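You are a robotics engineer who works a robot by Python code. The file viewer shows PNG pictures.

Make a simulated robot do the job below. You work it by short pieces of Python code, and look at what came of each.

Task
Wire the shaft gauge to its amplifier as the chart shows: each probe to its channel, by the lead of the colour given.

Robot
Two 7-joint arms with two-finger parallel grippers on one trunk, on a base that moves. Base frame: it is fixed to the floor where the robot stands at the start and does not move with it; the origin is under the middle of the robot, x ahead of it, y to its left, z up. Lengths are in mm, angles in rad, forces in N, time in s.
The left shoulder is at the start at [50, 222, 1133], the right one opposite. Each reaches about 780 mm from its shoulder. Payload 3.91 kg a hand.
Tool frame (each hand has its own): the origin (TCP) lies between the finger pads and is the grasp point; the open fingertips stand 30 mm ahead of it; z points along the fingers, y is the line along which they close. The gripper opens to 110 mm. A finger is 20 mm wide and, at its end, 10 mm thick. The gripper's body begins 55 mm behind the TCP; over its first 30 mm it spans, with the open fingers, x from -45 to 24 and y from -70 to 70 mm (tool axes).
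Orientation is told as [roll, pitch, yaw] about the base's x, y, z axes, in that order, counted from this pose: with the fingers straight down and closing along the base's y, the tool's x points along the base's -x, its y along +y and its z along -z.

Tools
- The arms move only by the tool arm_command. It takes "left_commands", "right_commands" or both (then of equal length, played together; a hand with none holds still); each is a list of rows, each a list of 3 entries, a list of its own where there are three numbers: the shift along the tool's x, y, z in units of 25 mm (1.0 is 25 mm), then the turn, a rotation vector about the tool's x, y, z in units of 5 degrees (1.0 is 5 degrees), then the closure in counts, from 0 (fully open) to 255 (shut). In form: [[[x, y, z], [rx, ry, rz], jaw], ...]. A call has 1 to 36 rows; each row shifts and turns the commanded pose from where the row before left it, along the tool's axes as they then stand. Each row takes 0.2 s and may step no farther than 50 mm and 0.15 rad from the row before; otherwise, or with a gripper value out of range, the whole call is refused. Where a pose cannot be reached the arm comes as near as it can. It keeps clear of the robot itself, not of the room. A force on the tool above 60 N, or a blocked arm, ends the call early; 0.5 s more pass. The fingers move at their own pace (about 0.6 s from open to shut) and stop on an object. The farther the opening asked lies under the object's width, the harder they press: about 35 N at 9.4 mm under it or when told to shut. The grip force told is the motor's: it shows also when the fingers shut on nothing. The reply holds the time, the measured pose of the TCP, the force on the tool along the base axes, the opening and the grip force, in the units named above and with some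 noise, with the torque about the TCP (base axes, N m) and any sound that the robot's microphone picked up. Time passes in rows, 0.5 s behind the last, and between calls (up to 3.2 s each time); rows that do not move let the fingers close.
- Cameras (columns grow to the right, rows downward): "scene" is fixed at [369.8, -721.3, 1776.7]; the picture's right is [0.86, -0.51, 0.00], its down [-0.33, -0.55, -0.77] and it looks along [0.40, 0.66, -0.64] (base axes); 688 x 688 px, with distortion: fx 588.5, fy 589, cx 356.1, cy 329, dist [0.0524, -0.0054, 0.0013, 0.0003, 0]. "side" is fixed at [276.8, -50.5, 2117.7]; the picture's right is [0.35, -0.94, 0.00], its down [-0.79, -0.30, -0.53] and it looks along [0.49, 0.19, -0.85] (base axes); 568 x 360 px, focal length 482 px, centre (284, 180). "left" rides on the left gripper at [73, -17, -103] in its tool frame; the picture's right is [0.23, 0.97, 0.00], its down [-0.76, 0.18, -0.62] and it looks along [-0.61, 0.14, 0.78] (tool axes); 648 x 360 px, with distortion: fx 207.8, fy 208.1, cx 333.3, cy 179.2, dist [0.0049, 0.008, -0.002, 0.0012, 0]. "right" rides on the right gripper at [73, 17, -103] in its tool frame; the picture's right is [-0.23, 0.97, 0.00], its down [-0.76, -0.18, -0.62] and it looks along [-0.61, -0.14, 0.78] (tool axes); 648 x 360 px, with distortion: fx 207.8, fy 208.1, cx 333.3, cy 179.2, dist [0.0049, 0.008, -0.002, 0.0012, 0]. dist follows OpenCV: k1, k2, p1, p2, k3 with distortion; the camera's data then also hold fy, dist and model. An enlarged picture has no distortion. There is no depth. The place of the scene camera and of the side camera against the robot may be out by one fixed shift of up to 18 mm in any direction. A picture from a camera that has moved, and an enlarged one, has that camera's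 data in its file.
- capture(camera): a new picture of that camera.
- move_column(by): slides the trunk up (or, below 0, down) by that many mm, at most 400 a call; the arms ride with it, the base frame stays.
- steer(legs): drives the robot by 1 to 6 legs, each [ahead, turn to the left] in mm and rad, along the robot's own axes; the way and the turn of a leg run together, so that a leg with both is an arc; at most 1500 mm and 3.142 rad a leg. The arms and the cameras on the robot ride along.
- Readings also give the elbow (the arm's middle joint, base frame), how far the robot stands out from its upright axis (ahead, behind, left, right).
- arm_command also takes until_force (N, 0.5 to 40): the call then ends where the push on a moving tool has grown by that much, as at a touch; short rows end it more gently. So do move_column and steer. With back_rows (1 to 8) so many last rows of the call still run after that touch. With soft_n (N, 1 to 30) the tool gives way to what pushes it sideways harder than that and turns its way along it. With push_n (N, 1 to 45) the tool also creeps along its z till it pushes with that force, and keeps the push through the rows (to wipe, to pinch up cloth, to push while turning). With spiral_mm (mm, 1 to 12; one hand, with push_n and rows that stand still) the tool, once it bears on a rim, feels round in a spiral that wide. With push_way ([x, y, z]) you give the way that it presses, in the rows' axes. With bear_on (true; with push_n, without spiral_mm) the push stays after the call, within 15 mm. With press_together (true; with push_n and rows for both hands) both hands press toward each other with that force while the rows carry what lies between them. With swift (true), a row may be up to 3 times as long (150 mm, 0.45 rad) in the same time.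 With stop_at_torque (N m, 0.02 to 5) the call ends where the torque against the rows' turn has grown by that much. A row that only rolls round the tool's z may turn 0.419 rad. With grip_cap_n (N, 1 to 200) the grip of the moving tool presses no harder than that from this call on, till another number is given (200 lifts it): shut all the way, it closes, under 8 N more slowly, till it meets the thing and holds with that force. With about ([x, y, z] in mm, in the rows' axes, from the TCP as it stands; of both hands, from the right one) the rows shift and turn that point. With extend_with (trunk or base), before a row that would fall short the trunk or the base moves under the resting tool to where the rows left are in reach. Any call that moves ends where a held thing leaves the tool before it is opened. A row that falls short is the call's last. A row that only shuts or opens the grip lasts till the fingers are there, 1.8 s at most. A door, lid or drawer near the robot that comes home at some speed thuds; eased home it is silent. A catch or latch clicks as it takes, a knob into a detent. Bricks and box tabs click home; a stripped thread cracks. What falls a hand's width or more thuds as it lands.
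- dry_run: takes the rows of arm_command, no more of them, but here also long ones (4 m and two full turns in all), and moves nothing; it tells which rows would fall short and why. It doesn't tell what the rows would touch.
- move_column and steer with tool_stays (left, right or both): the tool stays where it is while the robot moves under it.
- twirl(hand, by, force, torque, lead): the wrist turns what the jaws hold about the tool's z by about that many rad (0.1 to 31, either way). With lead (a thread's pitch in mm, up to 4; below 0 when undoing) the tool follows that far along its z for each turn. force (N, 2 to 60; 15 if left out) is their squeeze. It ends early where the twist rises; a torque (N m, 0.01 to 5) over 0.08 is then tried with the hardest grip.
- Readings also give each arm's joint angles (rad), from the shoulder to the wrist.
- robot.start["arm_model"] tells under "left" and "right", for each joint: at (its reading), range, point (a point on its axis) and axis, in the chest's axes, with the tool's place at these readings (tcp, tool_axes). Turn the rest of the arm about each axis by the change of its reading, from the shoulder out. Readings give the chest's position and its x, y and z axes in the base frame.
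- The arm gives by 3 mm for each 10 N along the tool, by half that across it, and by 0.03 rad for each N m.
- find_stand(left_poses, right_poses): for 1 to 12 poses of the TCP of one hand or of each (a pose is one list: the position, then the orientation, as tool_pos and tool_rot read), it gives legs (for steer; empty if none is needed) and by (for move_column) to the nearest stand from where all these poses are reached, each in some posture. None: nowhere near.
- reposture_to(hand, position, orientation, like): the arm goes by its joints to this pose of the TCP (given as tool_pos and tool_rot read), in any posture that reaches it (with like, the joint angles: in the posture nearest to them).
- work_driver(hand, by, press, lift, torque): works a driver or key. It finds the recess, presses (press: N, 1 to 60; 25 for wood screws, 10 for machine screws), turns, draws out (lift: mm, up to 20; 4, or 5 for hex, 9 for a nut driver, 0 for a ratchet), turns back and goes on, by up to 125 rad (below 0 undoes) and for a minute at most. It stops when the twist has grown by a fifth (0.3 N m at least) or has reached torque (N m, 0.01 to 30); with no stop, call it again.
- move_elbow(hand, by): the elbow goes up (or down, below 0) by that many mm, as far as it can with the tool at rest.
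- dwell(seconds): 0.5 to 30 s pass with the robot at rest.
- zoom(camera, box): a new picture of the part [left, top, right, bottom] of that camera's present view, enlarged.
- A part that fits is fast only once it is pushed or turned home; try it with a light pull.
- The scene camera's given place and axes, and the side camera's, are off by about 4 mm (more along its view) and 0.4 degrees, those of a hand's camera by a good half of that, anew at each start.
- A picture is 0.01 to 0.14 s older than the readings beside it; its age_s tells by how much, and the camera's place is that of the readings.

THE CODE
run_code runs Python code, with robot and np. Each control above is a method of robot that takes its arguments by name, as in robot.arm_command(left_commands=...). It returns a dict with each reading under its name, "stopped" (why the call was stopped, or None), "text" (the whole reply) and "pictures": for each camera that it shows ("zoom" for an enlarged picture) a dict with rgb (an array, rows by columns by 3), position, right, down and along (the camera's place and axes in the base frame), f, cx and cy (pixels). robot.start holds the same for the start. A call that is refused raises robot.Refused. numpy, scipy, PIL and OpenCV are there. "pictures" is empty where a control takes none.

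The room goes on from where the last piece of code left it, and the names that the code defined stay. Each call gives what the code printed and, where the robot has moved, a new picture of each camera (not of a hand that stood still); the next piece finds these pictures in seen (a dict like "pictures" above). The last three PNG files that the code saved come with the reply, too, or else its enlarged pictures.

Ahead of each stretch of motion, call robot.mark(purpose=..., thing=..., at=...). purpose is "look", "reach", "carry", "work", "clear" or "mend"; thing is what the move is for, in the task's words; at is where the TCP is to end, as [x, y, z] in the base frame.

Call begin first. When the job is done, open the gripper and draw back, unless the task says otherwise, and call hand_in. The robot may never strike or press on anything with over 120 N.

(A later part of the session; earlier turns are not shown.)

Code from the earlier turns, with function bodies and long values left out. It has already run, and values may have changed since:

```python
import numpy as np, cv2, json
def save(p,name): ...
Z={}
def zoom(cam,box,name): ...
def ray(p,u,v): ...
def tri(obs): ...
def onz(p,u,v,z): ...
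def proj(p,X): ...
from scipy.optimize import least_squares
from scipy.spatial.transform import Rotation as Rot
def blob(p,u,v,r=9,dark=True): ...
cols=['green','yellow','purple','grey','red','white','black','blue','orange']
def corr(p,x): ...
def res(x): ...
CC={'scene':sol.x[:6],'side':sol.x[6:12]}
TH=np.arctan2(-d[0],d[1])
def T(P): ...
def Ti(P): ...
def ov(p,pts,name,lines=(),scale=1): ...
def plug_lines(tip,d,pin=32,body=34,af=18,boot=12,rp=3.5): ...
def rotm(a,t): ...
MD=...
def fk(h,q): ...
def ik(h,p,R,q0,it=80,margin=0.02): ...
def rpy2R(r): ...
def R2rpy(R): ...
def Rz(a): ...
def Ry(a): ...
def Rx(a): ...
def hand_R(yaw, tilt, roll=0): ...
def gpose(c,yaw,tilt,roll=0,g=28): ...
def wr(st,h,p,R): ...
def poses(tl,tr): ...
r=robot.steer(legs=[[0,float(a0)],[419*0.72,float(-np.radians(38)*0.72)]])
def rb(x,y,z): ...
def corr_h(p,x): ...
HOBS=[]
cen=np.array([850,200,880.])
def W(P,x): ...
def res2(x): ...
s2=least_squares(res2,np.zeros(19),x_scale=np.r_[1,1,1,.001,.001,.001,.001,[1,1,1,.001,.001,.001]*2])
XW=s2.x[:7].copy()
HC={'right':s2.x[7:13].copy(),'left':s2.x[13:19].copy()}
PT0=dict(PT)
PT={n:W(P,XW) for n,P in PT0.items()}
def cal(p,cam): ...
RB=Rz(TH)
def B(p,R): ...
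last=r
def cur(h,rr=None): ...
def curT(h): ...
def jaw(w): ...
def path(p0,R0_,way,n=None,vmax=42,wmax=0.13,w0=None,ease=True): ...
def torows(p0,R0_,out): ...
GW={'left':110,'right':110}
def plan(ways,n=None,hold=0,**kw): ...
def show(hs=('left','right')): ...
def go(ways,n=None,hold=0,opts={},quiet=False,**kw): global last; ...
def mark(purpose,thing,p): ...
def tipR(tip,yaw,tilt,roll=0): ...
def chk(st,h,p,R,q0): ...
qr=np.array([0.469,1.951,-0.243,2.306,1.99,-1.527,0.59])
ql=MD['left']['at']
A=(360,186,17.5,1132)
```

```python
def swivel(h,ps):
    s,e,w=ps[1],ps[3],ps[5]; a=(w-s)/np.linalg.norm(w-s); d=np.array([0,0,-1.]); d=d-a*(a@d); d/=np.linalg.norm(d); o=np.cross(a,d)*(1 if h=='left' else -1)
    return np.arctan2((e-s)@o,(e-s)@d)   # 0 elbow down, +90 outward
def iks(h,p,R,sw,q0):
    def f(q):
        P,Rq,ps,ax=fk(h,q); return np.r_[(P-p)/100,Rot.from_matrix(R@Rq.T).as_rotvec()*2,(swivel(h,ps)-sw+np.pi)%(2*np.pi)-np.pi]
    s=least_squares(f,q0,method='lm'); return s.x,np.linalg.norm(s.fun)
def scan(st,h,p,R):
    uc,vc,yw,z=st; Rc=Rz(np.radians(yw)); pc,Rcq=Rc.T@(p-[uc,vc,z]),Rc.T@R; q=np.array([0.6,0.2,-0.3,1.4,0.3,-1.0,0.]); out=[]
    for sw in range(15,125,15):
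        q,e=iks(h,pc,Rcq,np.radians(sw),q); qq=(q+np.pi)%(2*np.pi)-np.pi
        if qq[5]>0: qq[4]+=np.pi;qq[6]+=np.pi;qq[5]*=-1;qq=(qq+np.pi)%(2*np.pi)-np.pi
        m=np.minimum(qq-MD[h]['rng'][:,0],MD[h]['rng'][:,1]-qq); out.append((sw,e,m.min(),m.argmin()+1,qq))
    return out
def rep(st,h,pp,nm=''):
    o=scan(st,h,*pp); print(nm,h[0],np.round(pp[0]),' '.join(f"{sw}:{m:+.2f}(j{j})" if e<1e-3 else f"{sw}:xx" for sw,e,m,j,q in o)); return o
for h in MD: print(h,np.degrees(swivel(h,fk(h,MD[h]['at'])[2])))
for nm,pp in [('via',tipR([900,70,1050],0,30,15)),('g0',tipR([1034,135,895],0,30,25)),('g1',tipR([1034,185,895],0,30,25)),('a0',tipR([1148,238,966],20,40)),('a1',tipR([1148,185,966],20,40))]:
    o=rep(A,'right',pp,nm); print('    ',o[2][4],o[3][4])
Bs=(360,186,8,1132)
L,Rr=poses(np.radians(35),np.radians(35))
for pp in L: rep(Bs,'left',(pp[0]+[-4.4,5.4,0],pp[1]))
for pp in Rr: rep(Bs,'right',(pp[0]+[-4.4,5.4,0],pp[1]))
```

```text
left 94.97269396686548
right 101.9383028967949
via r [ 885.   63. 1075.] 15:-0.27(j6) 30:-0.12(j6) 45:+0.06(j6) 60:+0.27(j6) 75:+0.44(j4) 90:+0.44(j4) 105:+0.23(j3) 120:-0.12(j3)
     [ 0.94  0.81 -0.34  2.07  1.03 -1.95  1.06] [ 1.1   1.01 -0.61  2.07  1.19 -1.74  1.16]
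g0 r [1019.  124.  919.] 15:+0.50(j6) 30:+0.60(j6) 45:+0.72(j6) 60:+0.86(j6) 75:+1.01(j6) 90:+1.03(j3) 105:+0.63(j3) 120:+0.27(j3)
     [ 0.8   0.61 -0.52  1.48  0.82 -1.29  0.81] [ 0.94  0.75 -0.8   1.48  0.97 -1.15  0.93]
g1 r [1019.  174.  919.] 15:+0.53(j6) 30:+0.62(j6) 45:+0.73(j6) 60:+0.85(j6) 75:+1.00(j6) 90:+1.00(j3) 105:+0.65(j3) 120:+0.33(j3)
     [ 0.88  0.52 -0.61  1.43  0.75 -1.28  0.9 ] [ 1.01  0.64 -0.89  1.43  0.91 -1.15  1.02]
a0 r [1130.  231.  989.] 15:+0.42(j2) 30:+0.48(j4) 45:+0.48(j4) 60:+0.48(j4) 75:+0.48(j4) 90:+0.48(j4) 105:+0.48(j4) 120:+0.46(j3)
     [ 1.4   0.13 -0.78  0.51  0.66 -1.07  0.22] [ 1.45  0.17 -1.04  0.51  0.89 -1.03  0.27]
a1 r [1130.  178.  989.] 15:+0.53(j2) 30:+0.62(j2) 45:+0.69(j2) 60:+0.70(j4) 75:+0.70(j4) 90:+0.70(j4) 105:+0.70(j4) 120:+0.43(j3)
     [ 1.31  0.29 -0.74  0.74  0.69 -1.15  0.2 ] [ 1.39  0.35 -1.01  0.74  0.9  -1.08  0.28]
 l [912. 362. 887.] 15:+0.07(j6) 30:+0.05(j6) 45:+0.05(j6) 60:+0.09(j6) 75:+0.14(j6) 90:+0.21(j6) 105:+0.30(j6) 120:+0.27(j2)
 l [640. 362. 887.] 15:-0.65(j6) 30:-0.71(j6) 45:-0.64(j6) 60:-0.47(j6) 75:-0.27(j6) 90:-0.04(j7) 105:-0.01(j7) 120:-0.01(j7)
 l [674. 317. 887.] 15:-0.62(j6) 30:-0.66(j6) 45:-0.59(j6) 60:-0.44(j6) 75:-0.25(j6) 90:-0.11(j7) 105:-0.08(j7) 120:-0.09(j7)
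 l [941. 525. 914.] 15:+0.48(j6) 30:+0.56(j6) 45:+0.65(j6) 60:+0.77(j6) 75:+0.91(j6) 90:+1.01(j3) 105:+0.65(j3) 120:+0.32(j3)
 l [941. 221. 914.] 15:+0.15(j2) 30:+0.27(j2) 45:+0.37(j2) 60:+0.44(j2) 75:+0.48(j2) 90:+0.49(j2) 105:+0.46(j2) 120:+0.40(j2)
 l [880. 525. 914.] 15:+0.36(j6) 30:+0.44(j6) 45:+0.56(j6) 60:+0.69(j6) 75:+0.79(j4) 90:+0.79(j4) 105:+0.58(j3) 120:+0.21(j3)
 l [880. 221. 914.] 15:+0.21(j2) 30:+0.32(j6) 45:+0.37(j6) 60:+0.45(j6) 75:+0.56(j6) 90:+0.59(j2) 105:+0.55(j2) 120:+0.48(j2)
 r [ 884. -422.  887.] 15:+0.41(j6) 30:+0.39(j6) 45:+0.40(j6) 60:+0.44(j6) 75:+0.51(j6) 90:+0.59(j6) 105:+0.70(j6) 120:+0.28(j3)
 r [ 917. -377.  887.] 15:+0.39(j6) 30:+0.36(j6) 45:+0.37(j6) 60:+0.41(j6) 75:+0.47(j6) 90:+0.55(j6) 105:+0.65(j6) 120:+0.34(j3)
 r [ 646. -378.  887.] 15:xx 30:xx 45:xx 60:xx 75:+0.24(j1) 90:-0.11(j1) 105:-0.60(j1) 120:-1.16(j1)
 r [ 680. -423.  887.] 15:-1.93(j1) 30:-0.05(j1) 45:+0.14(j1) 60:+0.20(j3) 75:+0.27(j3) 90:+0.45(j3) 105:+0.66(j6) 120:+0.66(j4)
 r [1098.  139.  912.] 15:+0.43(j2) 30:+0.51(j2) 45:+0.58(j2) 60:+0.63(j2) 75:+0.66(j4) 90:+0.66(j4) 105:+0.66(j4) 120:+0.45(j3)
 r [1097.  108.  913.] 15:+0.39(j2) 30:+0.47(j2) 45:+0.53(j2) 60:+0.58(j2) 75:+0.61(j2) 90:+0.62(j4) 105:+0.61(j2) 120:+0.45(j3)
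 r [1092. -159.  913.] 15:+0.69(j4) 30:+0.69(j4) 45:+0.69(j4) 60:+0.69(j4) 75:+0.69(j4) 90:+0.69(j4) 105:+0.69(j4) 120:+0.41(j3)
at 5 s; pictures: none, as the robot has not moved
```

```python
for Bs in [(360,186,8,1132),(360,186,6,1132)]:
  for t in (10,15,20):
    print(Bs,t)
    for u,v in [(912,378),(742,333),(674,333),(640,378)]:
        rep(Bs,'left',gpose([u,v,864],np.pi/2,np.radians(t)))
    for v in (525,221): rep(Bs,'left',gpose([956,v,891],0,np.radians(t)))
```

```text
(360, 186, 8, 1132) 10
 l [912. 373. 892.] 15:+0.04(j6) 30:+0.07(j6) 45:+0.12(j6) 60:+0.21(j6) 75:+0.31(j6) 90:+0.42(j6) 105:+0.54(j6) 120:+0.46(j3)
 l [742. 328. 892.] 15:-0.42(j6) 30:-0.35(j6) 45:-0.22(j6) 60:-0.05(j6) 75:+0.15(j6) 90:+0.17(j7) 105:+0.15(j7) 120:+0.17(j7)
 l [674. 328. 892.] 15:-0.54(j6) 30:-0.45(j6) 45:-0.29(j6) 60:-0.10(j6) 75:+0.02(j7) 90:-0.04(j7) 105:-0.06(j7) 120:-0.06(j7)
 l [640. 373. 892.] 15:-0.59(j6) 30:-0.50(j6) 45:-0.33(j6) 60:-0.12(j6) 75:+0.04(j7) 90:-0.03(j7) 105:-0.06(j7) 120:-0.08(j7)
 l [951. 525. 919.] 15:+0.25(j6) 30:+0.29(j6) 45:+0.36(j6) 60:+0.45(j6) 75:+0.54(j6) 90:+0.65(j6) 105:+0.71(j3) 120:+0.42(j3)
 l [951. 221. 919.] 15:+0.02(j2) 30:+0.08(j2) 45:+0.13(j2) 60:+0.17(j2) 75:+0.19(j2) 90:+0.20(j2) 105:+0.19(j2) 120:+0.16(j2)
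(360, 186, 8, 1132) 15
 l [912. 371. 891.] 15:+0.03(j6) 30:+0.05(j6) 45:+0.10(j6) 60:+0.17(j6) 75:+0.27(j6) 90:+0.38(j6) 105:+0.49(j6) 120:+0.47(j3)
 l [742. 326. 891.] 15:-0.44(j6) 30:-0.39(j6) 45:-0.28(j6) 60:-0.12(j6) 75:+0.07(j6) 90:+0.14(j7) 105:+0.12(j7) 120:+0.13(j7)
 l [674. 326. 891.] 15:-0.57(j6) 30:-0.51(j6) 45:-0.36(j6) 60:-0.17(j6) 75:-0.02(j7) 90:-0.07(j7) 105:-0.10(j7) 120:-0.09(j7)
 l [640. 371. 891.] 15:-0.62(j6) 30:-0.55(j6) 45:-0.40(j6) 60:-0.20(j6) 75:-0.01(j7) 90:-0.08(j7) 105:-0.12(j7) 120:-0.13(j7)
 l [949. 525. 918.] 15:+0.27(j6) 30:+0.32(j6) 45:+0.40(j6) 60:+0.50(j6) 75:+0.61(j6) 90:+0.74(j6) 105:+0.69(j3) 120:+0.40(j3)
 l [949. 221. 918.] 15:+0.05(j2) 30:+0.14(j2) 45:+0.21(j2) 60:+0.26(j2) 75:+0.29(j2) 90:+0.30(j2) 105:+0.28(j2) 120:+0.25(j2)
(360, 186, 8, 1132) 20
 l [912. 368. 890.] 15:+0.04(j6) 30:+0.04(j6) 45:+0.08(j6) 60:+0.14(j6) 75:+0.23(j6) 90:+0.33(j6) 105:+0.44(j6) 120:+0.43(j2)
 l [742. 323. 890.] 15:-0.45(j6) 30:-0.43(j6) 45:-0.33(j6) 60:-0.18(j6) 75:-0.00(j6) 90:+0.12(j7) 105:+0.09(j7) 120:+0.10(j7)
 l [674. 323. 890.] 15:-0.59(j6) 30:-0.55(j6) 45:-0.43(j6) 60:-0.25(j6) 75:-0.04(j7) 90:-0.10(j7) 105:-0.13(j7) 120:-0.12(j7)
 l [640. 368. 890.] 15:-0.64(j6) 30:-0.60(j6) 45:-0.46(j6) 60:-0.27(j6) 75:-0.06(j7) 90:-0.13(j7) 105:-0.12(j7) 120:-0.11(j7)
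 l [946. 525. 917.] 15:+0.30(j6) 30:+0.36(j6) 45:+0.45(j6) 60:+0.56(j6) 75:+0.68(j6) 90:+0.82(j6) 105:+0.68(j3) 120:+0.38(j3)
 l [946. 221. 917.] 15:+0.08(j2) 30:+0.18(j2) 45:+0.26(j2) 60:+0.32(j2) 75:+0.35(j2) 90:+0.36(j2) 105:+0.35(j2) 120:+0.30(j2)
(360, 186, 6, 1132) 10
 l [912. 373. 892.] 15:+0.00(j6) 30:+0.03(j6) 45:+0.10(j6) 60:+0.19(j6) 75:+0.30(j6) 90:+0.42(j6) 105:+0.54(j6) 120:+0.45(j3)
 l [742. 328. 892.] 15:-0.43(j6) 30:-0.36(j6) 45:-0.23(j6) 60:-0.05(j6) 75:+0.14(j6) 90:+0.15(j7) 105:+0.13(j7) 120:+0.14(j7)
 l [674. 328. 892.] 15:-0.55(j6) 30:-0.46(j6) 45:-0.30(j6) 60:-0.10(j6) 75:-0.01(j7) 90:-0.06(j7) 105:-0.09(j7) 120:-0.08(j7)
 l [640. 373. 892.] 15:-0.60(j6) 30:-0.51(j6) 45:-0.33(j6) 60:-0.13(j6) 75:+0.01(j7) 90:-0.05(j7) 105:-0.09(j7) 120:-0.10(j7)
 l [951. 525. 919.] 15:+0.21(j6) 30:+0.26(j6) 45:+0.34(j6) 60:+0.43(j6) 75:+0.53(j6) 90:+0.65(j6) 105:+0.70(j3) 120:+0.40(j3)
 l [951. 221. 919.] 15:+0.07(j2) 30:+0.14(j2) 45:+0.20(j2) 60:+0.25(j2) 75:+0.28(j2) 90:+0.29(j2) 105:+0.27(j2) 120:+0.24(j2)
(360, 186, 6, 1132) 15
 l [912. 371. 891.] 15:+0.00(j6) 30:+0.02(j6) 45:+0.07(j6) 60:+0.15(j6) 75:+0.25(j6) 90:+0.37(j6) 105:+0.49(j6) 120:+0.46(j3)
 l [742. 326. 891.] 15:-0.45(j6) 30:-0.41(j6) 45:-0.29(j6) 60:-0.12(j6) 75:+0.07(j6) 90:+0.12(j7) 105:+0.10(j7) 120:+0.11(j7)
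 l [674. 326. 891.] 15:-0.58(j6) 30:-0.52(j6) 45:-0.37(j6) 60:-0.18(j6) 75:-0.04(j7) 90:-0.10(j7) 105:-0.12(j7) 120:-0.12(j7)
 l [640. 371. 891.] 15:-0.63(j6) 30:-0.56(j6) 45:-0.41(j6) 60:-0.20(j6) 75:-0.04(j7) 90:-0.10(j7) 105:-0.14(j7) 120:-0.13(j7)
 l [949. 525. 918.] 15:+0.24(j6) 30:+0.29(j6) 45:+0.38(j6) 60:+0.48(j6) 75:+0.60(j6) 90:+0.73(j6) 105:+0.68(j3) 120:+0.38(j3)
 l [949. 221. 918.] 15:+0.10(j2) 30:+0.19(j2) 45:+0.26(j2) 60:+0.32(j2) 75:+0.36(j2) 90:+0.37(j2) 105:+0.35(j2) 120:+0.31(j2)
(360, 186, 6, 1132) 20
 l [912. 368. 890.] 15:+0.00(j6) 30:+0.01(j6) 45:+0.05(j6) 60:+0.12(j6) 75:+0.21(j6) 90:+0.32(j6) 105:+0.44(j6) 120:+0.46(j3)
 l [742. 323. 890.] 15:-0.47(j6) 30:-0.45(j6) 45:-0.34(j6) 60:-0.19(j6) 75:-0.01(j6) 90:+0.10(j7) 105:+0.07(j7) 120:+0.08(j7)
 l [674. 323. 890.] 15:-0.60(j6) 30:-0.57(j6) 45:-0.44(j6) 60:-0.25(j6) 75:-0.07(j7) 90:-0.13(j7) 105:-0.12(j7) 120:-0.13(j7)
 l [640. 368. 890.] 15:-0.65(j6) 30:-0.61(j6) 45:-0.47(j6) 60:-0.28(j6) 75:-0.08(j7) 90:-0.13(j7) 105:-0.09(j7) 120:-0.08(j7)
 l [946. 525. 917.] 15:+0.28(j6) 30:+0.34(j6) 45:+0.43(j6) 60:+0.55(j6) 75:+0.68(j6) 90:+0.82(j6) 105:+0.67(j3) 120:+0.36(j3)
 l [946. 221. 917.] 15:+0.12(j2) 30:+0.23(j2) 45:+0.31(j2) 60:+0.38(j2) 75:+0.42(j2) 90:+0.43(j2) 105:+0.41(j2) 120:+0.36(j2)
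at 5 s; pictures: none, as the robot has not moved
```

```python
def scan(st,h,p,R,flip=False):
    uc,vc,yw,z=st; Rc=Rz(np.radians(yw)); pc,Rcq=Rc.T@(p-[uc,vc,z]),Rc.T@R; q=np.array([0.6,0.2,-0.3,1.4,0.3,-1.0,0.]); out=[]
    for sw in range(15,125,15):
        q,e=iks(h,pc,Rcq,np.radians(sw),q); qq=(q+np.pi)%(2*np.pi)-np.pi
        if (qq[5]>0)!=flip: qq[4]+=np.pi;qq[6]+=np.pi;qq[5]*=-1;qq=(qq+np.pi)%(2*np.pi)-np.pi
        m=np.minimum(qq-MD[h]['rng'][:,0],MD[h]['rng'][:,1]-qq); out.append((sw,e,m.min(),m.argmin()+1,qq))
    return out
def rep(st,h,pp,nm='',flip=False):
    o=scan(st,h,*pp,flip=flip); print(nm,h[0],np.round(pp[0]),' '.join(f"{sw}:{m:+.2f}(j{j})" if e<1e-3 else f"{sw}:xx" for sw,e,m,j,q in o),o[5][4]); return o
for t in (20,):
    for u,v in [(912,378),(742,333),(674,333),(640,378)]:
        rep(Bs,'left',gpose([u,v,864],np.pi/2,np.radians(t)),flip=True)
    for v in (525,449,335,221):
        rep(Bs,'left',gpose([956,v,891],0,np.radians(t)),flip=True); rep(Bs,'left',gpose([900,v,891],0,np.radians(t)),flip=True)
for y in (0,45,90): print(rep(Bs,'left',gpose([850,400,960],np.radians(y),np.radians(20)),flip=False)[5][4])
```

```text
l [912. 368. 890.] 15:-0.19(j5) 30:-0.08(j5) 45:+0.05(j6) 60:+0.12(j6) 75:+0.21(j6) 90:+0.32(j6) 105:+0.44(j6) 120:+0.46(j3) [ 1.46  0.16 -1.61  0.94 -1.9   1.69 -0.89]
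 l [742. 323. 890.] 15:-0.47(j6) 30:-0.45(j6) 45:-0.34(j6) 60:-0.19(j6) 75:-0.01(j6) 90:+0.19(j6) 105:+0.40(j6) 120:+0.45(j3) [ 1.46  0.38 -1.66  1.81 -1.78  1.81 -0.24]
 l [674. 323. 890.] 15:-0.60(j6) 30:-0.57(j6) 45:-0.44(j6) 60:-0.25(j6) 75:-0.04(j6) 90:+0.18(j6) 105:+0.41(j6) 120:+0.44(j4) [ 1.46  0.42 -1.69  2.08 -1.74  1.83 -0.01]
 l [640. 368. 890.] 15:-0.65(j6) 30:-0.61(j6) 45:-0.47(j6) 60:-0.28(j6) 75:-0.06(j6) 90:+0.17(j6) 105:+0.24(j4) 120:+0.24(j4) [ 1.45  0.6  -1.7   2.27 -1.77  1.83  0.01]
 l [946. 525. 917.] 15:-0.09(j7) 30:-0.05(j7) 45:+0.06(j7) 60:+0.16(j7) 75:+0.23(j7) 90:+0.27(j7) 105:+0.28(j7) 120:+0.25(j7) [ 1.49  0.7  -1.56  1.18 -1.75  1.19 -2.73]
 l [890. 525. 917.] 15:-0.12(j7) 30:+0.01(j7) 45:+0.15(j7) 60:+0.27(j7) 75:+0.36(j7) 90:+0.42(j7) 105:+0.45(j7) 120:+0.26(j3) [ 1.48  0.89 -1.55  1.51 -1.81  1.21 -2.59]
 l [946. 449. 917.] 15:-0.05(j7) 30:+0.10(j7) 45:+0.23(j7) 60:+0.33(j7) 75:+0.41(j7) 90:+0.47(j7) 105:+0.49(j7) 120:+0.39(j3) [ 1.5   0.59 -1.57  1.26 -1.81  1.22 -2.54]
 l [890. 449. 917.] 15:-0.01(j7) 30:+0.17(j6) 45:+0.28(j6) 60:+0.42(j6) 75:+0.55(j7) 90:+0.63(j7) 105:+0.64(j3) 120:+0.33(j3) [ 1.49  0.75 -1.57  1.57 -1.87  1.26 -2.38]
 l [946. 335. 917.] 15:-0.09(j5) 30:+0.15(j5) 45:+0.37(j6) 60:+0.47(j6) 75:+0.60(j6) 90:+0.69(j7) 105:+0.71(j3) 120:+0.45(j3) [ 1.51  0.34 -1.59  1.23 -1.87  1.27 -2.32]
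 l [890. 335. 917.] 15:-0.09(j5) 30:+0.14(j6) 45:+0.24(j6) 60:+0.37(j6) 75:+0.52(j6) 90:+0.69(j6) 105:+0.69(j3) 120:+0.43(j3) [ 1.5   0.48 -1.6   1.55 -1.92  1.32 -2.13]
 l [946. 221. 917.] 15:-0.16(j5) 30:+0.08(j5) 45:+0.31(j2) 60:+0.38(j2) 75:+0.42(j2) 90:+0.43(j2) 105:+0.41(j2) 120:+0.36(j2) [ 1.51  0.02 -1.6   1.01 -1.88  1.3  -2.21]
 l [890. 221. 917.] 15:-0.17(j5) 30:+0.08(j5) 45:+0.26(j6) 60:+0.36(j6) 75:+0.50(j6) 90:+0.56(j2) 105:+0.53(j2) 120:+0.47(j2) [ 1.51  0.15 -1.61  1.36 -1.94  1.36 -1.99]
 l [840. 400. 986.] 15:-0.20(j6) 30:-0.11(j6) 45:+0.03(j6) 60:+0.20(j6) 75:+0.38(j6) 90:+0.58(j6) 105:+0.66(j3) 120:+0.35(j3) [ 1.64  0.76 -1.55  1.82  1.35 -1.42  0.98]
[ 1.64  0.76 -1.55  1.82  1.35 -1.42  0.98]
 l [843. 393. 986.] 15:-0.30(j6) 30:-0.27(j6) 45:-0.18(j6) 60:-0.05(j6) 75:+0.12(j6) 90:+0.31(j6) 105:+0.50(j6) 120:+0.45(j3) [ 1.63  0.57 -1.55  1.7   1.29 -1.7   1.78]
[ 1.63  0.57 -1.55  1.7   1.29 -1.7   1.78]
 l [850. 390. 986.] 15:-0.40(j6) 30:-0.39(j6) 45:-0.32(j6) 60:-0.20(j6) 75:-0.05(j6) 90:+0.11(j6) 105:+0.28(j6) 120:+0.45(j6) [ 1.63  0.4  -1.55  1.41  1.39 -1.89  2.43]
[ 1.63  0.4  -1.55  1.41  1.39 -1.89  2.43]
at 5 s; pictures: none, as the robot has not moved
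```

```python
mark('reach','shaft gauge (drive to the bench)',[725,-75,1042])
last=robot.steer(legs=[[110,0]]); show(); print(last['robot x, y, heading'])
def stance():
    c=T(last['chest position']); a=np.array(last['chest axes']); return (c[0],c[1],np.degrees(np.arctan2(a[0][1],a[0][0])-TH),c[2])
print(stance())
def sim(h,q1):
    st=stance(); Rc=Rz(np.radians(st[2])); q0=np.array(last[h+'_joint angles'])
    for a in np.linspace(0,1,9):
        P,R,ps,ax=fk(h,q0+a*(q1-q0)); print(round(a,2),Rc@P+[st[0],st[1],st[3]],Rc@ps[3]+[st[0],st[1],st[3]],(Rc@R)[:,2])
via=tipR([950,90,1040],0,30,20)
o=rep(stance(),'right',via); qv=o[5][4]; sim('right',qv)
```

```text
left tcp [ 396.65  733.42 1088.4 ] rpy [-0.06  0.06 17.84] F [-0.07 -0.29 -0.2 ] gap 109.9 grip 0.0 q [ 0.85  2.04 -0.63  1.88  1.94 -1.73  0.02]
right tcp [ 677.43  -81.61 1043.2 ] rpy [ 0.   -0.11 17.84] F [-0.95  0.33 -0.3 ] gap 109.8 grip 0.1 q [ 0.47  1.95 -0.24  2.3  -1.15  1.53 -2.55]
stopped stopped in leg 1: the robot was blocked (the scanner: something stands in the base's way); the commanded pose is now the measured one t 8.9 chest [ 311.9   174.26 1132.8 ] ['stops so far: 1', "stopped in leg 1: the robot was blocked (the scanner: something stands in the base's way); the commanded pose is now the measured one"]
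[260.1, 245.8, 0.545]
(np.float64(311.9026018204311), np.float64(174.25560816698456), np.float64(17.82778812598227), np.float64(1132.8))
 r [ 935.   81. 1064.] 15:+0.05(j6) 30:+0.17(j6) 45:+0.32(j6) 60:+0.49(j6) 75:+0.67(j6) 90:+0.85(j4) 105:+0.47(j3) 120:+0.11(j3) [ 1.84  1.01 -1.65  1.66  1.45 -1.15  1.11]
0.0 [ 677.1   -81.48 1042.39] [ 483.74 -296.14 1235.88] [ 0.  0. -1.]
0.12 [ 694.25    3.89 1066.48] [ 490.91 -305.75 1199.13] [-0.01  0.57 -0.82]
0.25 [ 733.75   57.78 1132.66] [ 507.34 -307.35 1166.55] [ 0.08  0.91 -0.4 ]
0.38 [ 794.91   69.36 1198.56] [ 531.26 -301.47 1141.3 ] [0.27 0.96 0.01]
0.5 [ 868.09   57.45 1228.55] [ 560.15 -289.02 1125.85] [0.52 0.82 0.22]
0.62 [ 934.59   48.89 1212.04] [ 590.96 -271.2  1121.74] [0.75 0.65 0.15]
0.75 [ 973.45   56.14 1162.45] [ 620.46 -249.38 1129.46] [ 0.84  0.52 -0.14]
0.88 [ 972.59   71.96 1104.95] [ 645.45 -224.98 1148.47] [ 0.76  0.42 -0.5 ]
1.0 [ 935.     81.11 1064.41] [ 663.13 -199.35 1177.29] [ 0.5   0.3  -0.81]
at 9 s; pictures: scene, right, left, side
```

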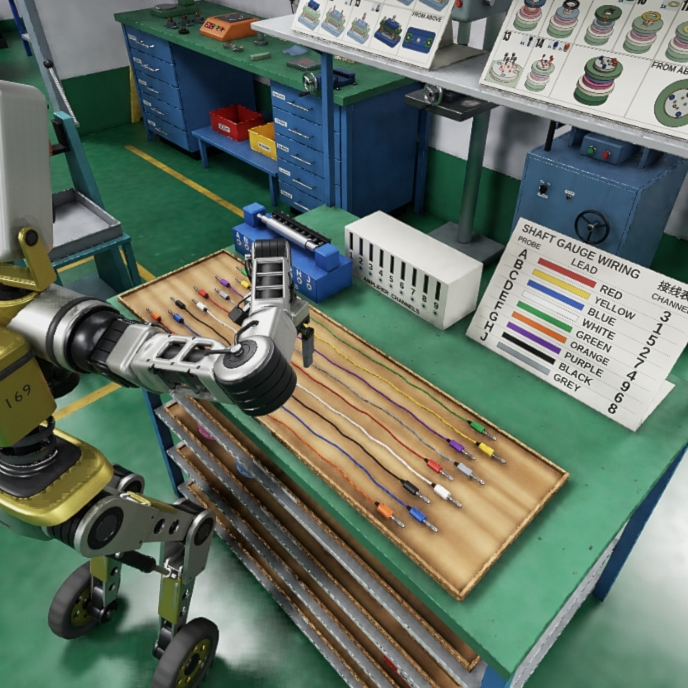

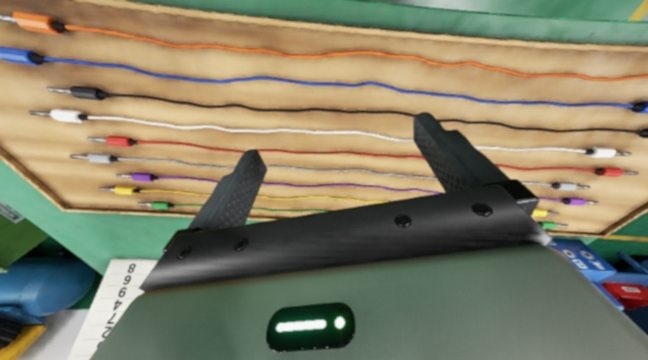

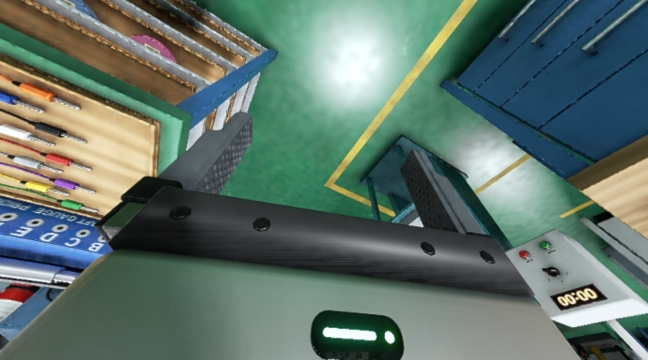

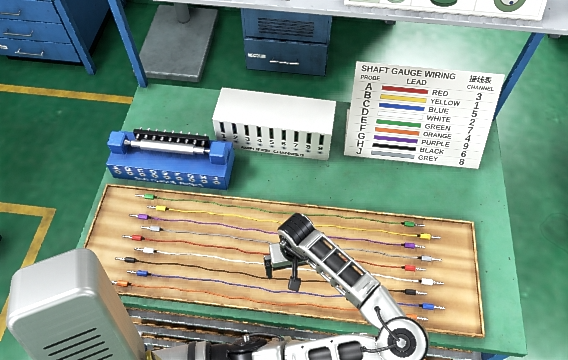

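```python
p1=cal(Z['legs'],'scene'); p2=cal(zoom('scene',[30,470,248,688],'legs2'),'scene')
def rbf(rr):
    c=np.array(rr['chest position']); Rc=np.array(rr['chest axes']).T
    return lambda x,y,z: np.array([c[0],c[1],0])+Rc@np.array([x,y,z])
f1=rbf(r)
def e(v):
    x,z,a,b,rad=v
    o=list(proj(p1,f1(x,-a,z))[0]-(501,326))+list(proj(p1,f1(x,b,z))[0]-(303,212))
    ring=lambda y:proj(p1,[f1(x+rad*np.cos(t),y,z+rad*np.sin(t)) for t in np.linspace(0,6.28,90)])
    o+=[ring(-a)[:,1].min()-270,ring(-b)[:,1].min()-236,ring(b)[:,1].min()-166,ring(a)[:,1].min()-135,ring(-a)[:,0].max()-533,ring(b)[:,0].max()-338]
    return o
s=least_squares(e,[140,466,156,86,50]); print(s.x,s.fun)
print(last['text'])
```

```text
[143.32 445.37 159.89  81.84  47.31] [-0.88 -3.51 -1.86  1.72  1.65  0.29  0.28 -0.32  1.81  0.95]
time: 8.9
left_tool_pos: [212.8, 806.2, 1088.4]
left_tool_rot: [-0.001, 0.001, 0.549]
left_wrist_force: [0.0, -0.3, -0.2]
left_wrist_torque: [-0.01, -0.01, -0.04]
left_finger_gap: 109.9
left_grip_force: 0.0
left_joint angles: [0.85, 2.035, -0.634, 1.878, 1.943, -1.726, 0.017]
left_elbow: [-20.9, 647.1, 1225.4]
right_tool_pos: [677.6, 80.2, 1043.2]
right_tool_rot: [0.0, -0.002, 0.549]
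right_wrist_force: [-1.0, 0.1, -0.3]
right_wrist_torque: [0.0, 0.01, 0.02]
right_finger_gap: 109.8
right_grip_force: 0.1
right_joint angles: [0.469, 1.95, -0.239, 2.304, -1.152, 1.529, -2.55]
right_elbow: [538.8, -177.3, 1236.3]
trunk travel left (down, up): [-375.0, 107.0]
robot x, y, heading: [260.1, 245.8, 0.545]
stands out: [316.0, 293.0, 577.0, 573.0]
chest position: [262.1, 242.8, 1132.8]
chest axes: [[0.8531, 0.5217, 0.0], [-0.5217, 0.8531, 0.0], [0.0, 0.0, 1.0]]
stops so far: 1
stopped in leg 1: the robot was blocked (the scanner: something stands in the base's way); the commanded pose is now the measured one
at 9 s; pictures: legs2.png
```

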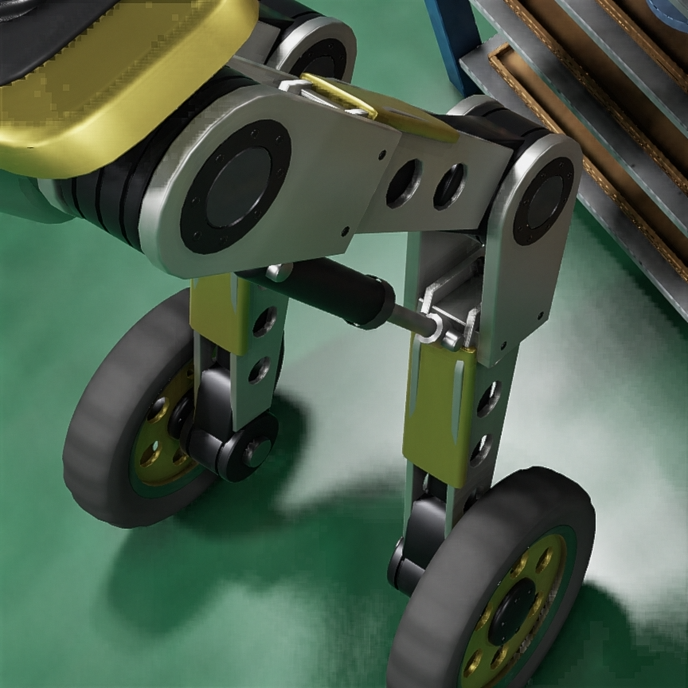

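```python
mark('reach','shaft gauge (drive to the bench)',[650,-181,1042])
last=robot.steer(legs=[[0,float(-np.radians(17.4))],[66,0]]); show(); print(stance())
```

```text
left tcp [ 561.16  684.1  1087.  ] rpy [0.06 0.   0.42] F [ 0.47 -0.63  0.4 ] gap 109.9 grip 0.2 q [ 0.85  2.04 -0.64  1.88  1.94 -1.73  0.02]
right tcp [ 583.24 -179.48 1043.  ] rpy [ 0.   -0.06  0.19] F [ 1.14  0.44 -0.6 ] gap 109.8 grip 0.0 q [ 0.47  1.95 -0.24  2.31 -1.15  1.53 -2.55]
stopped stopped in leg 2: the robot was blocked (the scanner: something stands in the base's way); the commanded pose is now the measured one t 11.9 chest [ 312.    174.23 1132.8 ] ['stops so far: 2', "stopped in leg 2: the robot was blocked (the scanner: something stands in the base's way); the commanded pose is now the measured one"]
(np.float64(311.9997899398138), np.float64(174.23206099197714), np.float64(0.4140318964855989), np.float64(1132.8))
at 12 s; pictures: scene, right, left, side
```

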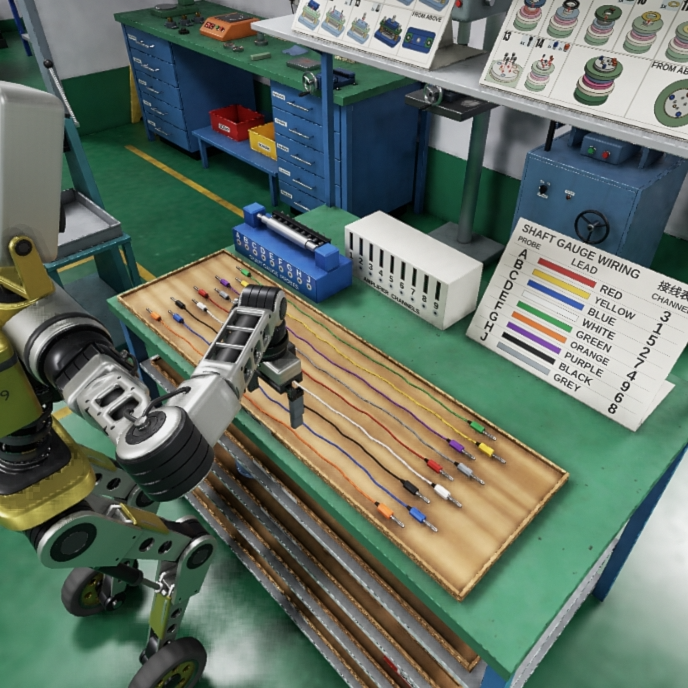

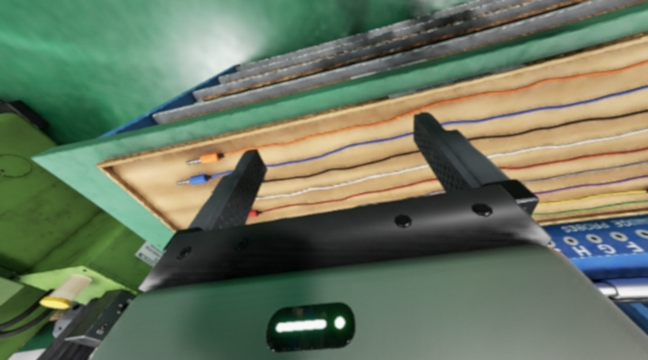

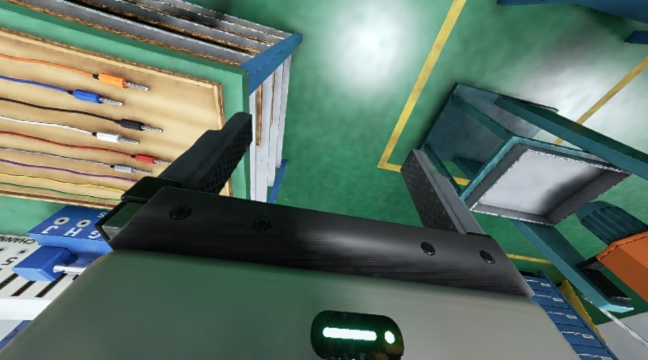

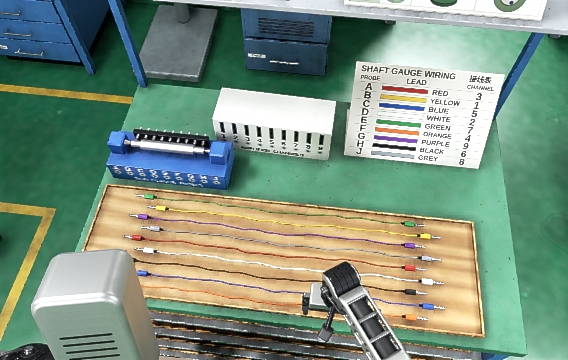

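```python
GP={'L':{c:T(PT['L'+c])+[0,-44,0] for c in cols},'R':{c:T(PT['R'+c])+[0,44,0] for c in cols}}
for yw,tl,tr in [(16,33,40)]:
    st=(312,174,yw,1132)
    for fl in (False,True):
      print('flip',fl)
      for c in ('purple','grey','white','black','blue','orange'): rep(st,'left',gpose(GP['L'][c],np.pi/2,np.radians(tl)),c,flip=fl)
      for v in (525,487,221): rep(st,'left',gpose([955,v,891],0,np.radians(tl)),flip=fl)
    for c in ('green','yellow','blue','orange'): rep(st,'right',gpose(GP['R'][c],-np.pi/2,np.radians(tr)),c)
    rep(st,'right',gpose([1106,146,890],0,np.radians(tr),np.radians(28)))
    for u,v in ((1106,108),(1110,-121),(1110,-159)): rep(st,'right',gpose([u,v,890],0,np.radians(tr)))
st=(312,174,4,1132); rep(st,'left',gpose(GP['L']['yellow'],np.pi/2,np.radians(33)),flip=True); rep(st,'right',gpose(GP['R']['yellow'],-np.pi/2,np.radians(40)))
for yw in (-17,-22):
  st=(312,174,yw,1132); print(yw)
  for fl in (False,True):
    for pp in [tipR([1143,240,970],-12,50),tipR([1143,182,970],-12,50),tipR([1040,140,950],-12,35),gpose(GP['L']['green'],np.pi/2,np.radians(25)),gpose([955,373,891],0,np.radians(25))]: rep(st,'left',pp,flip=fl)
```

```text
66  0.85  1.09 -1.84  2.33]
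white l [742. 318. 888.] 15:-0.27(j6) 30:-0.30(j6) 45:-0.27(j6) 60:-0.19(j6) 75:-0.07(j6) 90:+0.07(j6) 105:+0.22(j6) 120:+0.28(j2) [ 1.43 -0.03 -1.68  1.31  1.18 -1.94  2.61]
black l [708. 363. 888.] 15:-0.34(j6) 30:-0.38(j6) 45:-0.35(j6) 60:-0.26(j6) 75:-0.12(j6) 90:+0.05(j6) 105:+0.23(j6) 120:+0.24(j7) [ 1.43  0.17 -1.68  1.58  1.19 -1.96  2.69]
blue l [674. 318. 888.] 15:-0.44(j6) 30:-0.48(j6) 45:-0.43(j6) 60:-0.32(j6) 75:-0.17(j6) 90:+0.01(j6) 105:+0.10(j7) 120:+0.09(j7) [ 1.43  0.07 -1.71  1.65  1.27 -1.99  2.86]
orange l [640. 363. 888.] 15:-0.49(j6) 30:-0.54(j6) 45:-0.49(j6) 60:-0.37(j6) 75:-0.20(j6) 90:+0.00(j6) 105:+0.04(j7) 120:+0.02(j7) [ 1.43  0.25 -1.71  1.88  1.26 -2.01  2.92]
 l [940. 525. 914.] 15:+0.45(j2) 30:+0.55(j2) 45:+0.63(j2) 60:+0.69(j2) 75:+0.73(j2) 90:+0.74(j2) 105:+0.71(j3) 120:+0.44(j3) [ 1.47  0.34 -1.58  0.81  1.4  -0.91  0.23]
 l [940. 487. 914.] 15:+0.40(j2) 30:+0.50(j2) 45:+0.59(j2) 60:+0.66(j2) 75:+0.70(j2) 90:+0.71(j2) 105:+0.70(j2) 120:+0.44(j3) [ 1.47  0.31 -1.58  0.88  1.33 -0.93  0.36]
 l [940. 221. 914.] 15:-0.07(j2) 30:-0.01(j2) 45:+0.04(j2) 60:+0.08(j2) 75:+0.10(j2) 90:+0.11(j2) 105:+0.09(j2) 120:+0.06(j2) [ 1.47 -0.29 -1.63  0.62  1.15 -1.03  0.77]
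flip True
purple l [844. 363. 888.] 15:+0.00(j2) 30:-0.25(j5) 45:-0.04(j5) 60:+0.14(j6) 75:+0.18(j2) 90:+0.18(j2) 105:+0.17(j2) 120:+0.14(j2) [ 1.43 -0.22 -1.65  0.63 -2.1   1.75 -1.  ]
grey l [810. 318. 888.] 15:-0.03(j6) 30:-0.26(j5) 45:-0.04(j6) 60:+0.01(j6) 75:+0.08(j6) 90:+0.17(j6) 105:+0.17(j2) 120:+0.13(j2) [ 1.43 -0.21 -1.66  0.85 -2.05  1.84 -0.81]
white l [742. 318. 888.] 15:-0.27(j6) 30:-0.30(j6) 45:-0.27(j6) 60:-0.19(j6) 75:-0.07(j6) 90:+0.07(j6) 105:+0.22(j6) 120:+0.28(j2) [ 1.43 -0.03 -1.68  1.31 -1.96  1.94 -0.53]
black l [708. 363. 888.] 15:-0.34(j6) 30:-0.38(j6) 45:-0.35(j6) 60:-0.26(j6) 75:-0.12(j6) 90:+0.05(j6) 105:+0.23(j6) 120:+0.41(j6) [ 1.43  0.17 -1.68  1.58 -1.95  1.96 -0.46]
blue l [674. 318. 888.] 15:-0.44(j6) 30:-0.48(j6) 45:-0.43(j6) 60:-0.32(j6) 75:-0.17(j6) 90:+0.01(j6) 105:+0.20(j6) 120:+0.36(j2) [ 1.43  0.07 -1.71  1.65 -1.87  1.99 -0.28]
orange l [640. 363. 888.] 15:-0.49(j6) 30:-0.54(j6) 45:-0.49(j6) 60:-0.37(j6) 75:-0.20(j6) 90:+0.00(j6) 105:+0.21(j6) 120:+0.42(j6) [ 1.43  0.25 -1.71  1.88 -1.88  2.01 -0.23]
 l [940. 525. 914.] 15:-0.02(j7) 30:-0.12(j7) 45:-0.07(j7) 60:+0.00(j7) 75:+0.06(j7) 90:+0.09(j7) 105:+0.10(j7) 120:+0.07(j7) [ 1.47  0.34 -1.58  0.81 -1.74  0.91 -2.91]
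 l [940. 487. 914.] 15:-0.10(j7) 30:-0.07(j7) 45:+0.03(j7) 60:+0.11(j7) 75:+0.18(j7) 90:+0.22(j7) 105:+0.24(j7) 120:+0.23(j7) [ 1.47  0.31 -1.58  0.88 -1.81  0.93 -2.78]
 l [940. 221. 914.] 15:-0.24(j5) 30:-0.02(j5) 45:+0.04(j2) 60:+0.08(j2) 75:+0.10(j2) 90:+0.11(j2) 105:+0.09(j2) 120:+0.06(j2) [ 1.47 -0.29 -1.63  0.62 -1.99  1.03 -2.37]
green r [ 917. -374.  886.] 15:+0.47(j6) 30:+0.44(j6) 45:+0.44(j6) 60:+0.46(j6) 75:+0.51(j6) 90:+0.57(j6) 105:+0.65(j6) 120:+0.40(j3) [ 1.21  1.08 -1.32  0.81  0.79 -1.44  1.67]
yellow r [ 883. -420.  886.] 15:+0.49(j6) 30:+0.47(j6) 45:+0.46(j6) 60:+0.49(j6) 75:+0.54(j6) 90:+0.61(j6) 105:+0.70(j6) 120:+0.34(j3) [ 1.07  1.22 -1.18  0.89  0.78 -1.4   1.63]
blue r [ 679. -421.  886.] 15:-1.59(j4) 30:-1.59(j4) 45:-1.59(j4) 60:-1.59(j4) 75:-1.59(j4) 90:-1.59(j4) 105:-1.59(j4) 120:-1.59(j4) [-1.    1.22 -2.29 -1.56 -2.47 -1.43  1.69]
orange r [ 645. -376.  886.] 15:-1.83(j4) 30:-1.83(j4) 45:-1.83(j4) 60:-1.83(j4) 75:-1.83(j4) 90:-1.83(j4) 105:-1.83(j4) 120:-1.83(j4) [-1.1   1.13 -2.23 -1.79 -2.5  -1.52  1.8 ]
 r [1088.  136.  909.] 15:+0.59(j2) 30:+0.68(j2) 45:+0.70(j4) 60:+0.70(j4) 75:+0.70(j4) 90:+0.70(j4) 105:+0.70(j4) 120:+0.44(j3) [ 1.39  0.47 -1.55  0.74  1.46 -0.59  0.76]
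 r [1088.  108.  911.] 15:+0.52(j2) 30:+0.60(j2) 45:+0.64(j4) 60:+0.64(j4) 75:+0.64(j4) 90:+0.64(j4) 105:+0.64(j4) 120:+0.44(j3) [ 1.44  0.37 -1.57  0.67  1.05 -0.89  0.78]
 r [1092. -121.  911.] 15:+0.69(j4) 30:+0.69(j4) 45:+0.69(j4) 60:+0.69(j4) 75:+0.69(j4) 90:+0.69(j4) 105:+0.69(j4) 120:+0.41(j3) [ 1.39  0.8  -1.49  0.72  1.34 -0.77  0.29]
 r [1092. -159.  911.] 15:+0.59(j4) 30:+0.59(j4) 45:+0.59(j4) 60:+0.59(j4) 75:+0.59(j4) 90:+0.59(j4) 105:+0.59(j4) 120:+0.43(j3) [ 1.39  0.82 -1.48  0.62  1.45 -0.75  0.12]
 l [878. 318. 888.] 15:+0.02(j5) 30:-0.26(j5) 45:-0.02(j5) 60:+0.10(j6) 75:+0.15(j6) 90:+0.22(j6) 105:+0.30(j6) 120:+0.27(j2) [ 1.43 -0.09 -1.63  0.64 -2.07  1.79 -0.93]
 r [ 883. -420.  886.] 15:+0.51(j4) 30:+0.51(j4) 45:+0.51(j4) 60:+0.51(j4) 75:+0.51(j4) 90:+0.51(j4) 105:+0.51(j4) 120:+0.48(j3) [ 1.33  0.79 -1.45  0.55  0.81 -1.32  1.54]
-17
 l [1121.  245.  989.] 15:+0.61(j2) 30:+0.69(j4) 45:+0.69(j4) 60:+0.69(j4) 75:+0.69(j4) 90:+0.69(j4) 105:+0.69(j4) 120:+0.42(j3) [ 1.53  0.48 -1.57  0.72  1.17 -0.73  0.51]
 l [1121.  187.  989.] 15:+0.49(j2) 30:+0.51(j4) 45:+0.51(j4) 60:+0.51(j4) 75:+0.51(j4) 90:+0.51(j4) 105:+0.51(j4) 120:+0.45(j3) [ 1.53  0.29 -1.57  0.54  1.17 -0.73  0.52]
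 l [1023.  144.  975.] 15:+0.44(j2) 30:+0.55(j2) 45:+0.61(j6) 60:+0.69(j6) 75:+0.78(j2) 90:+0.79(j2) 105:+0.71(j3) 120:+0.44(j3) [ 1.57  0.39 -1.57  1.    1.15 -1.11  0.8 ]
 l [911. 367. 890.] 15:-0.13(j6) 30:-0.14(j6) 45:-0.10(j6) 60:-0.02(j6) 75:+0.10(j6) 90:+0.23(j6) 105:+0.38(j6) 120:+0.35(j3) [ 1.42  0.73 -1.55  1.25  1.19 -1.77  2.37]
 l [943. 373. 916.] 15:+0.19(j6) 30:+0.25(j6) 45:+0.35(j6) 60:+0.48(j6) 75:+0.63(j6) 90:+0.80(j6) 105:+0.55(j3) 120:+0.14(j3) [ 1.42  1.07 -1.51  1.58  1.17 -1.21  0.88]
 l [1121.  245.  989.] 15:-0.07(j7) 30:+0.03(j7) 45:+0.13(j7) 60:+0.23(j7) 75:+0.31(j7) 90:+0.37(j7) 105:+0.41(j7) 120:+0.42(j7) [ 1.53  0.48 -1.57  0.72 -1.97  0.73 -2.63]
 l [1121.  187.  989.] 15:-0.14(j5) 30:+0.06(j5) 45:+0.19(j7) 60:+0.27(j7) 75:+0.33(j7) 90:+0.38(j7) 105:+0.41(j7) 120:+0.42(j7) [ 1.53  0.29 -1.57  0.54 -1.97  0.73 -2.62]
 l [1023.  144.  975.] 15:-0.17(j5) 30:+0.05(j5) 45:+0.26(j5) 60:+0.46(j5) 75:+0.59(j7) 90:+0.66(j7) 105:+0.70(j7) 120:+0.44(j3) [ 1.57  0.39 -1.57  1.   -2.    1.11 -2.35]
 l [911. 367. 890.] 15:-0.13(j6) 30:-0.17(j5) 45:-0.10(j6) 60:-0.02(j6) 75:+0.10(j6) 90:+0.23(j6) 105:+0.38(j6) 120:+0.35(j3) [ 1.42  0.73 -1.55  1.25 -1.96  1.77 -0.77]
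 l [943. 373. 916.] 15:-0.05(j5) 30:+0.17(j5) 45:+0.35(j6) 60:+0.48(j6) 75:+0.63(j6) 90:+0.74(j7) 105:+0.55(j3) 120:+0.14(j3) [ 1.42  1.07 -1.51  1.58 -1.97  1.21 -2.26]
-22
 l [1121.  245.  989.] 15:+0.71(j2) 30:+0.82(j2) 45:+0.87(j4) 60:+0.87(j4) 75:+0.87(j4) 90:+0.87(j4) 105:+0.68(j3) 120:+0.37(j3) [ 1.53  0.67 -1.56  0.91  1.09 -0.76  0.62]
 l [1121.  187.  989.] 15:+0.61(j2) 30:+0.70(j2) 45:+0.76(j4) 60:+0.76(j4) 75:+0.76(j4) 90:+0.76(j4) 105:+0.70(j3) 120:+0.42(j3) [ 1.53  0.51 -1.57  0.79  1.06 -0.78  0.67]
 l [1023.  144.  975.] 15:+0.46(j6) 30:+0.49(j6) 45:+0.55(j6) 60:+0.64(j6) 75:+0.74(j6) 90:+0.87(j6) 105:+0.69(j3) 120:+0.40(j3) [ 1.57  0.56 -1.57  1.15  1.12 -1.14  0.87]
 l [911. 367. 890.] 15:-0.18(j6) 30:-0.19(j6) 45:-0.14(j6) 60:-0.05(j6) 75:+0.07(j6) 90:+0.22(j6) 105:+0.38(j6) 120:+0.29(j3) [ 1.39  0.89 -1.52  1.36  1.19 -1.79  2.41]
 l [943. 373. 916.] 15:+0.15(j6) 30:+0.22(j6) 45:+0.33(j6) 60:+0.46(j6) 75:+0.62(j6) 90:+0.79(j6) 105:+0.45(j3) 120:-0.01(j3) [ 1.36  1.22 -1.45  1.67  1.16 -1.22  0.9 ]
 l [1121.  245.  989.] 15:-0.06(j7) 30:+0.06(j7) 45:+0.18(j7) 60:+0.29(j7) 75:+0.39(j7) 90:+0.48(j7) 105:+0.55(j7) 120:+0.37(j3) [ 1.53  0.67 -1.56  0.91 -2.05  0.76 -2.52]
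 l [1121.  187.  989.] 15:-0.14(j5) 30:+0.04(j5) 45:+0.23(j5) 60:+0.36(j7) 75:+0.45(j7) 90:+0.53(j7) 105:+0.59(j7) 120:+0.42(j3) [ 1.53  0.51 -1.57  0.79 -2.08  0.78 -2.47]
 l [1023.  144.  975.] 15:-0.17(j5) 30:+0.05(j5) 45:+0.25(j5) 60:+0.45(j5) 75:+0.65(j7) 90:+0.73(j7) 105:+0.69(j3) 120:+0.40(j3) [ 1.57  0.56 -1.57  1.15 -2.02  1.14 -2.28]
 l [911. 367. 890.] 15:-0.18(j6) 30:-0.19(j6) 45:-0.14(j6) 60:-0.05(j6) 75:+0.07(j6) 90:+0.22(j6) 105:+0.38(j6) 120:+0.29(j3) [ 1.39  0.89 -1.52  1.36 -1.95  1.79 -0.73]
 l [943. 373. 916.] 15:-0.03(j5) 30:+0.19(j5) 45:+0.33(j6) 60:+0.46(j6) 75:+0.62(j6) 90:+0.76(j7) 105:+0.45(j3) 120:-0.01(j3) [ 1.36  1.22 -1.45  1.67 -1.99  1.22 -2.25]
at 12 s; pictures: none, as the robot has not moved
```

```python
cg,sg=cal(Z['c_g'],'scene'),cal(Z['s_g'],'side')
for a,b in [((239,145),(145,80)),((506,272),(431,102)),((252,136),(149,72))]: X,e=tri([(cg,*a),(sg,*b)]); print('bar',T(X),e)
via=tipR([1075,275,1045],-12,45)
mark('reach','amplifier (its left side, to free channels 1 and 2)',via[0])
last=robot.steer(legs=[[0,float(-np.radians(20.4))]]); print(stance(),last['stopped'])
o=rep(stance(),'left',via); qv=o[5][4]; sim('left',qv)
def repost(h,pp,q):
    global last
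    p,R=B(*pp); last=robot.reposture_to(hand=h,position=[float(x) for x in p],orientation=[float(x) for x in R2rpy(R)],like=[float(x) for x in q]); print('err',curT(h)[0]-pp[0]); show((h,))
if last['stopped'] is None: repost('left',via,qv)
```

```text
bar [1073.17  450.42  963.58] [np.float64(2.0724158363666314), np.float64(2.0724158363667726)]
bar [1080.51  218.75  967.73] [np.float64(1.008813569941478), np.float64(1.00881356994145)]
bar [1080.15  447.6   967.37] [np.float64(0.7375217134933253), np.float64(0.737521713493472)]
(np.float64(311.9997899398138), np.float64(174.23206099197714), np.float64(-19.34712914404523), np.float64(1132.8)) None
 l [1054.  279. 1066.] 15:+0.47(j6) 30:+0.53(j6) 45:+0.61(j6) 60:+0.72(j6) 75:+0.84(j6) 90:+0.95(j3) 105:+0.58(j3) 120:+0.25(j3) [ 1.74  0.83 -1.61  1.25  1.2  -1.02  0.66]
0.0 [ 717.21  569.66 1087.58] [ 444.75  650.37 1226.39] [ 0.  0. -1.]
0.12 [ 763.05  563.31 1056.46] [ 474.12  657.16 1190.25] [ 0.09 -0.09 -0.99]
0.25 [ 810.94  545.5  1029.02] [ 508.69  654.56 1160.13] [ 0.16 -0.14 -0.98]
0.38 [ 859.34  516.85 1008.07] [ 546.47  643.12 1137.97] [ 0.23 -0.18 -0.96]
0.5 [906.57 478.99 996.04] [ 585.19  623.7  1125.07] [ 0.3  -0.19 -0.93]
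0.62 [951.07 434.15 994.81] [ 622.41  597.42 1122.03] [ 0.38 -0.19 -0.9 ]
0.75 [ 991.43  384.67 1005.67] [ 655.73  565.56 1128.72] [ 0.48 -0.18 -0.86]
0.88 [1026.32  332.6  1029.38] [ 682.95  529.5  1144.34] [ 0.58 -0.16 -0.8 ]
1.0 [1054.25  279.41 1066.21] [ 702.26  490.62 1167.46] [ 0.69 -0.15 -0.71]
err [0.01 0.1  1.19]
left tcp [1054.26  279.51 1067.4 ] rpy [  0.17 -45.09 -12.07] F [ 0.44  0.1  -1.1 ] gap 109.9 grip 0.1 q [ 1.72  0.83 -1.59  1.25  1.19 -1.03  0.66]
stopped None t 16.5 chest [ 311.93  174.35 1133.2 ] ['stops so far: 2']
at 16 s; pictures: scene, right, left, side
```

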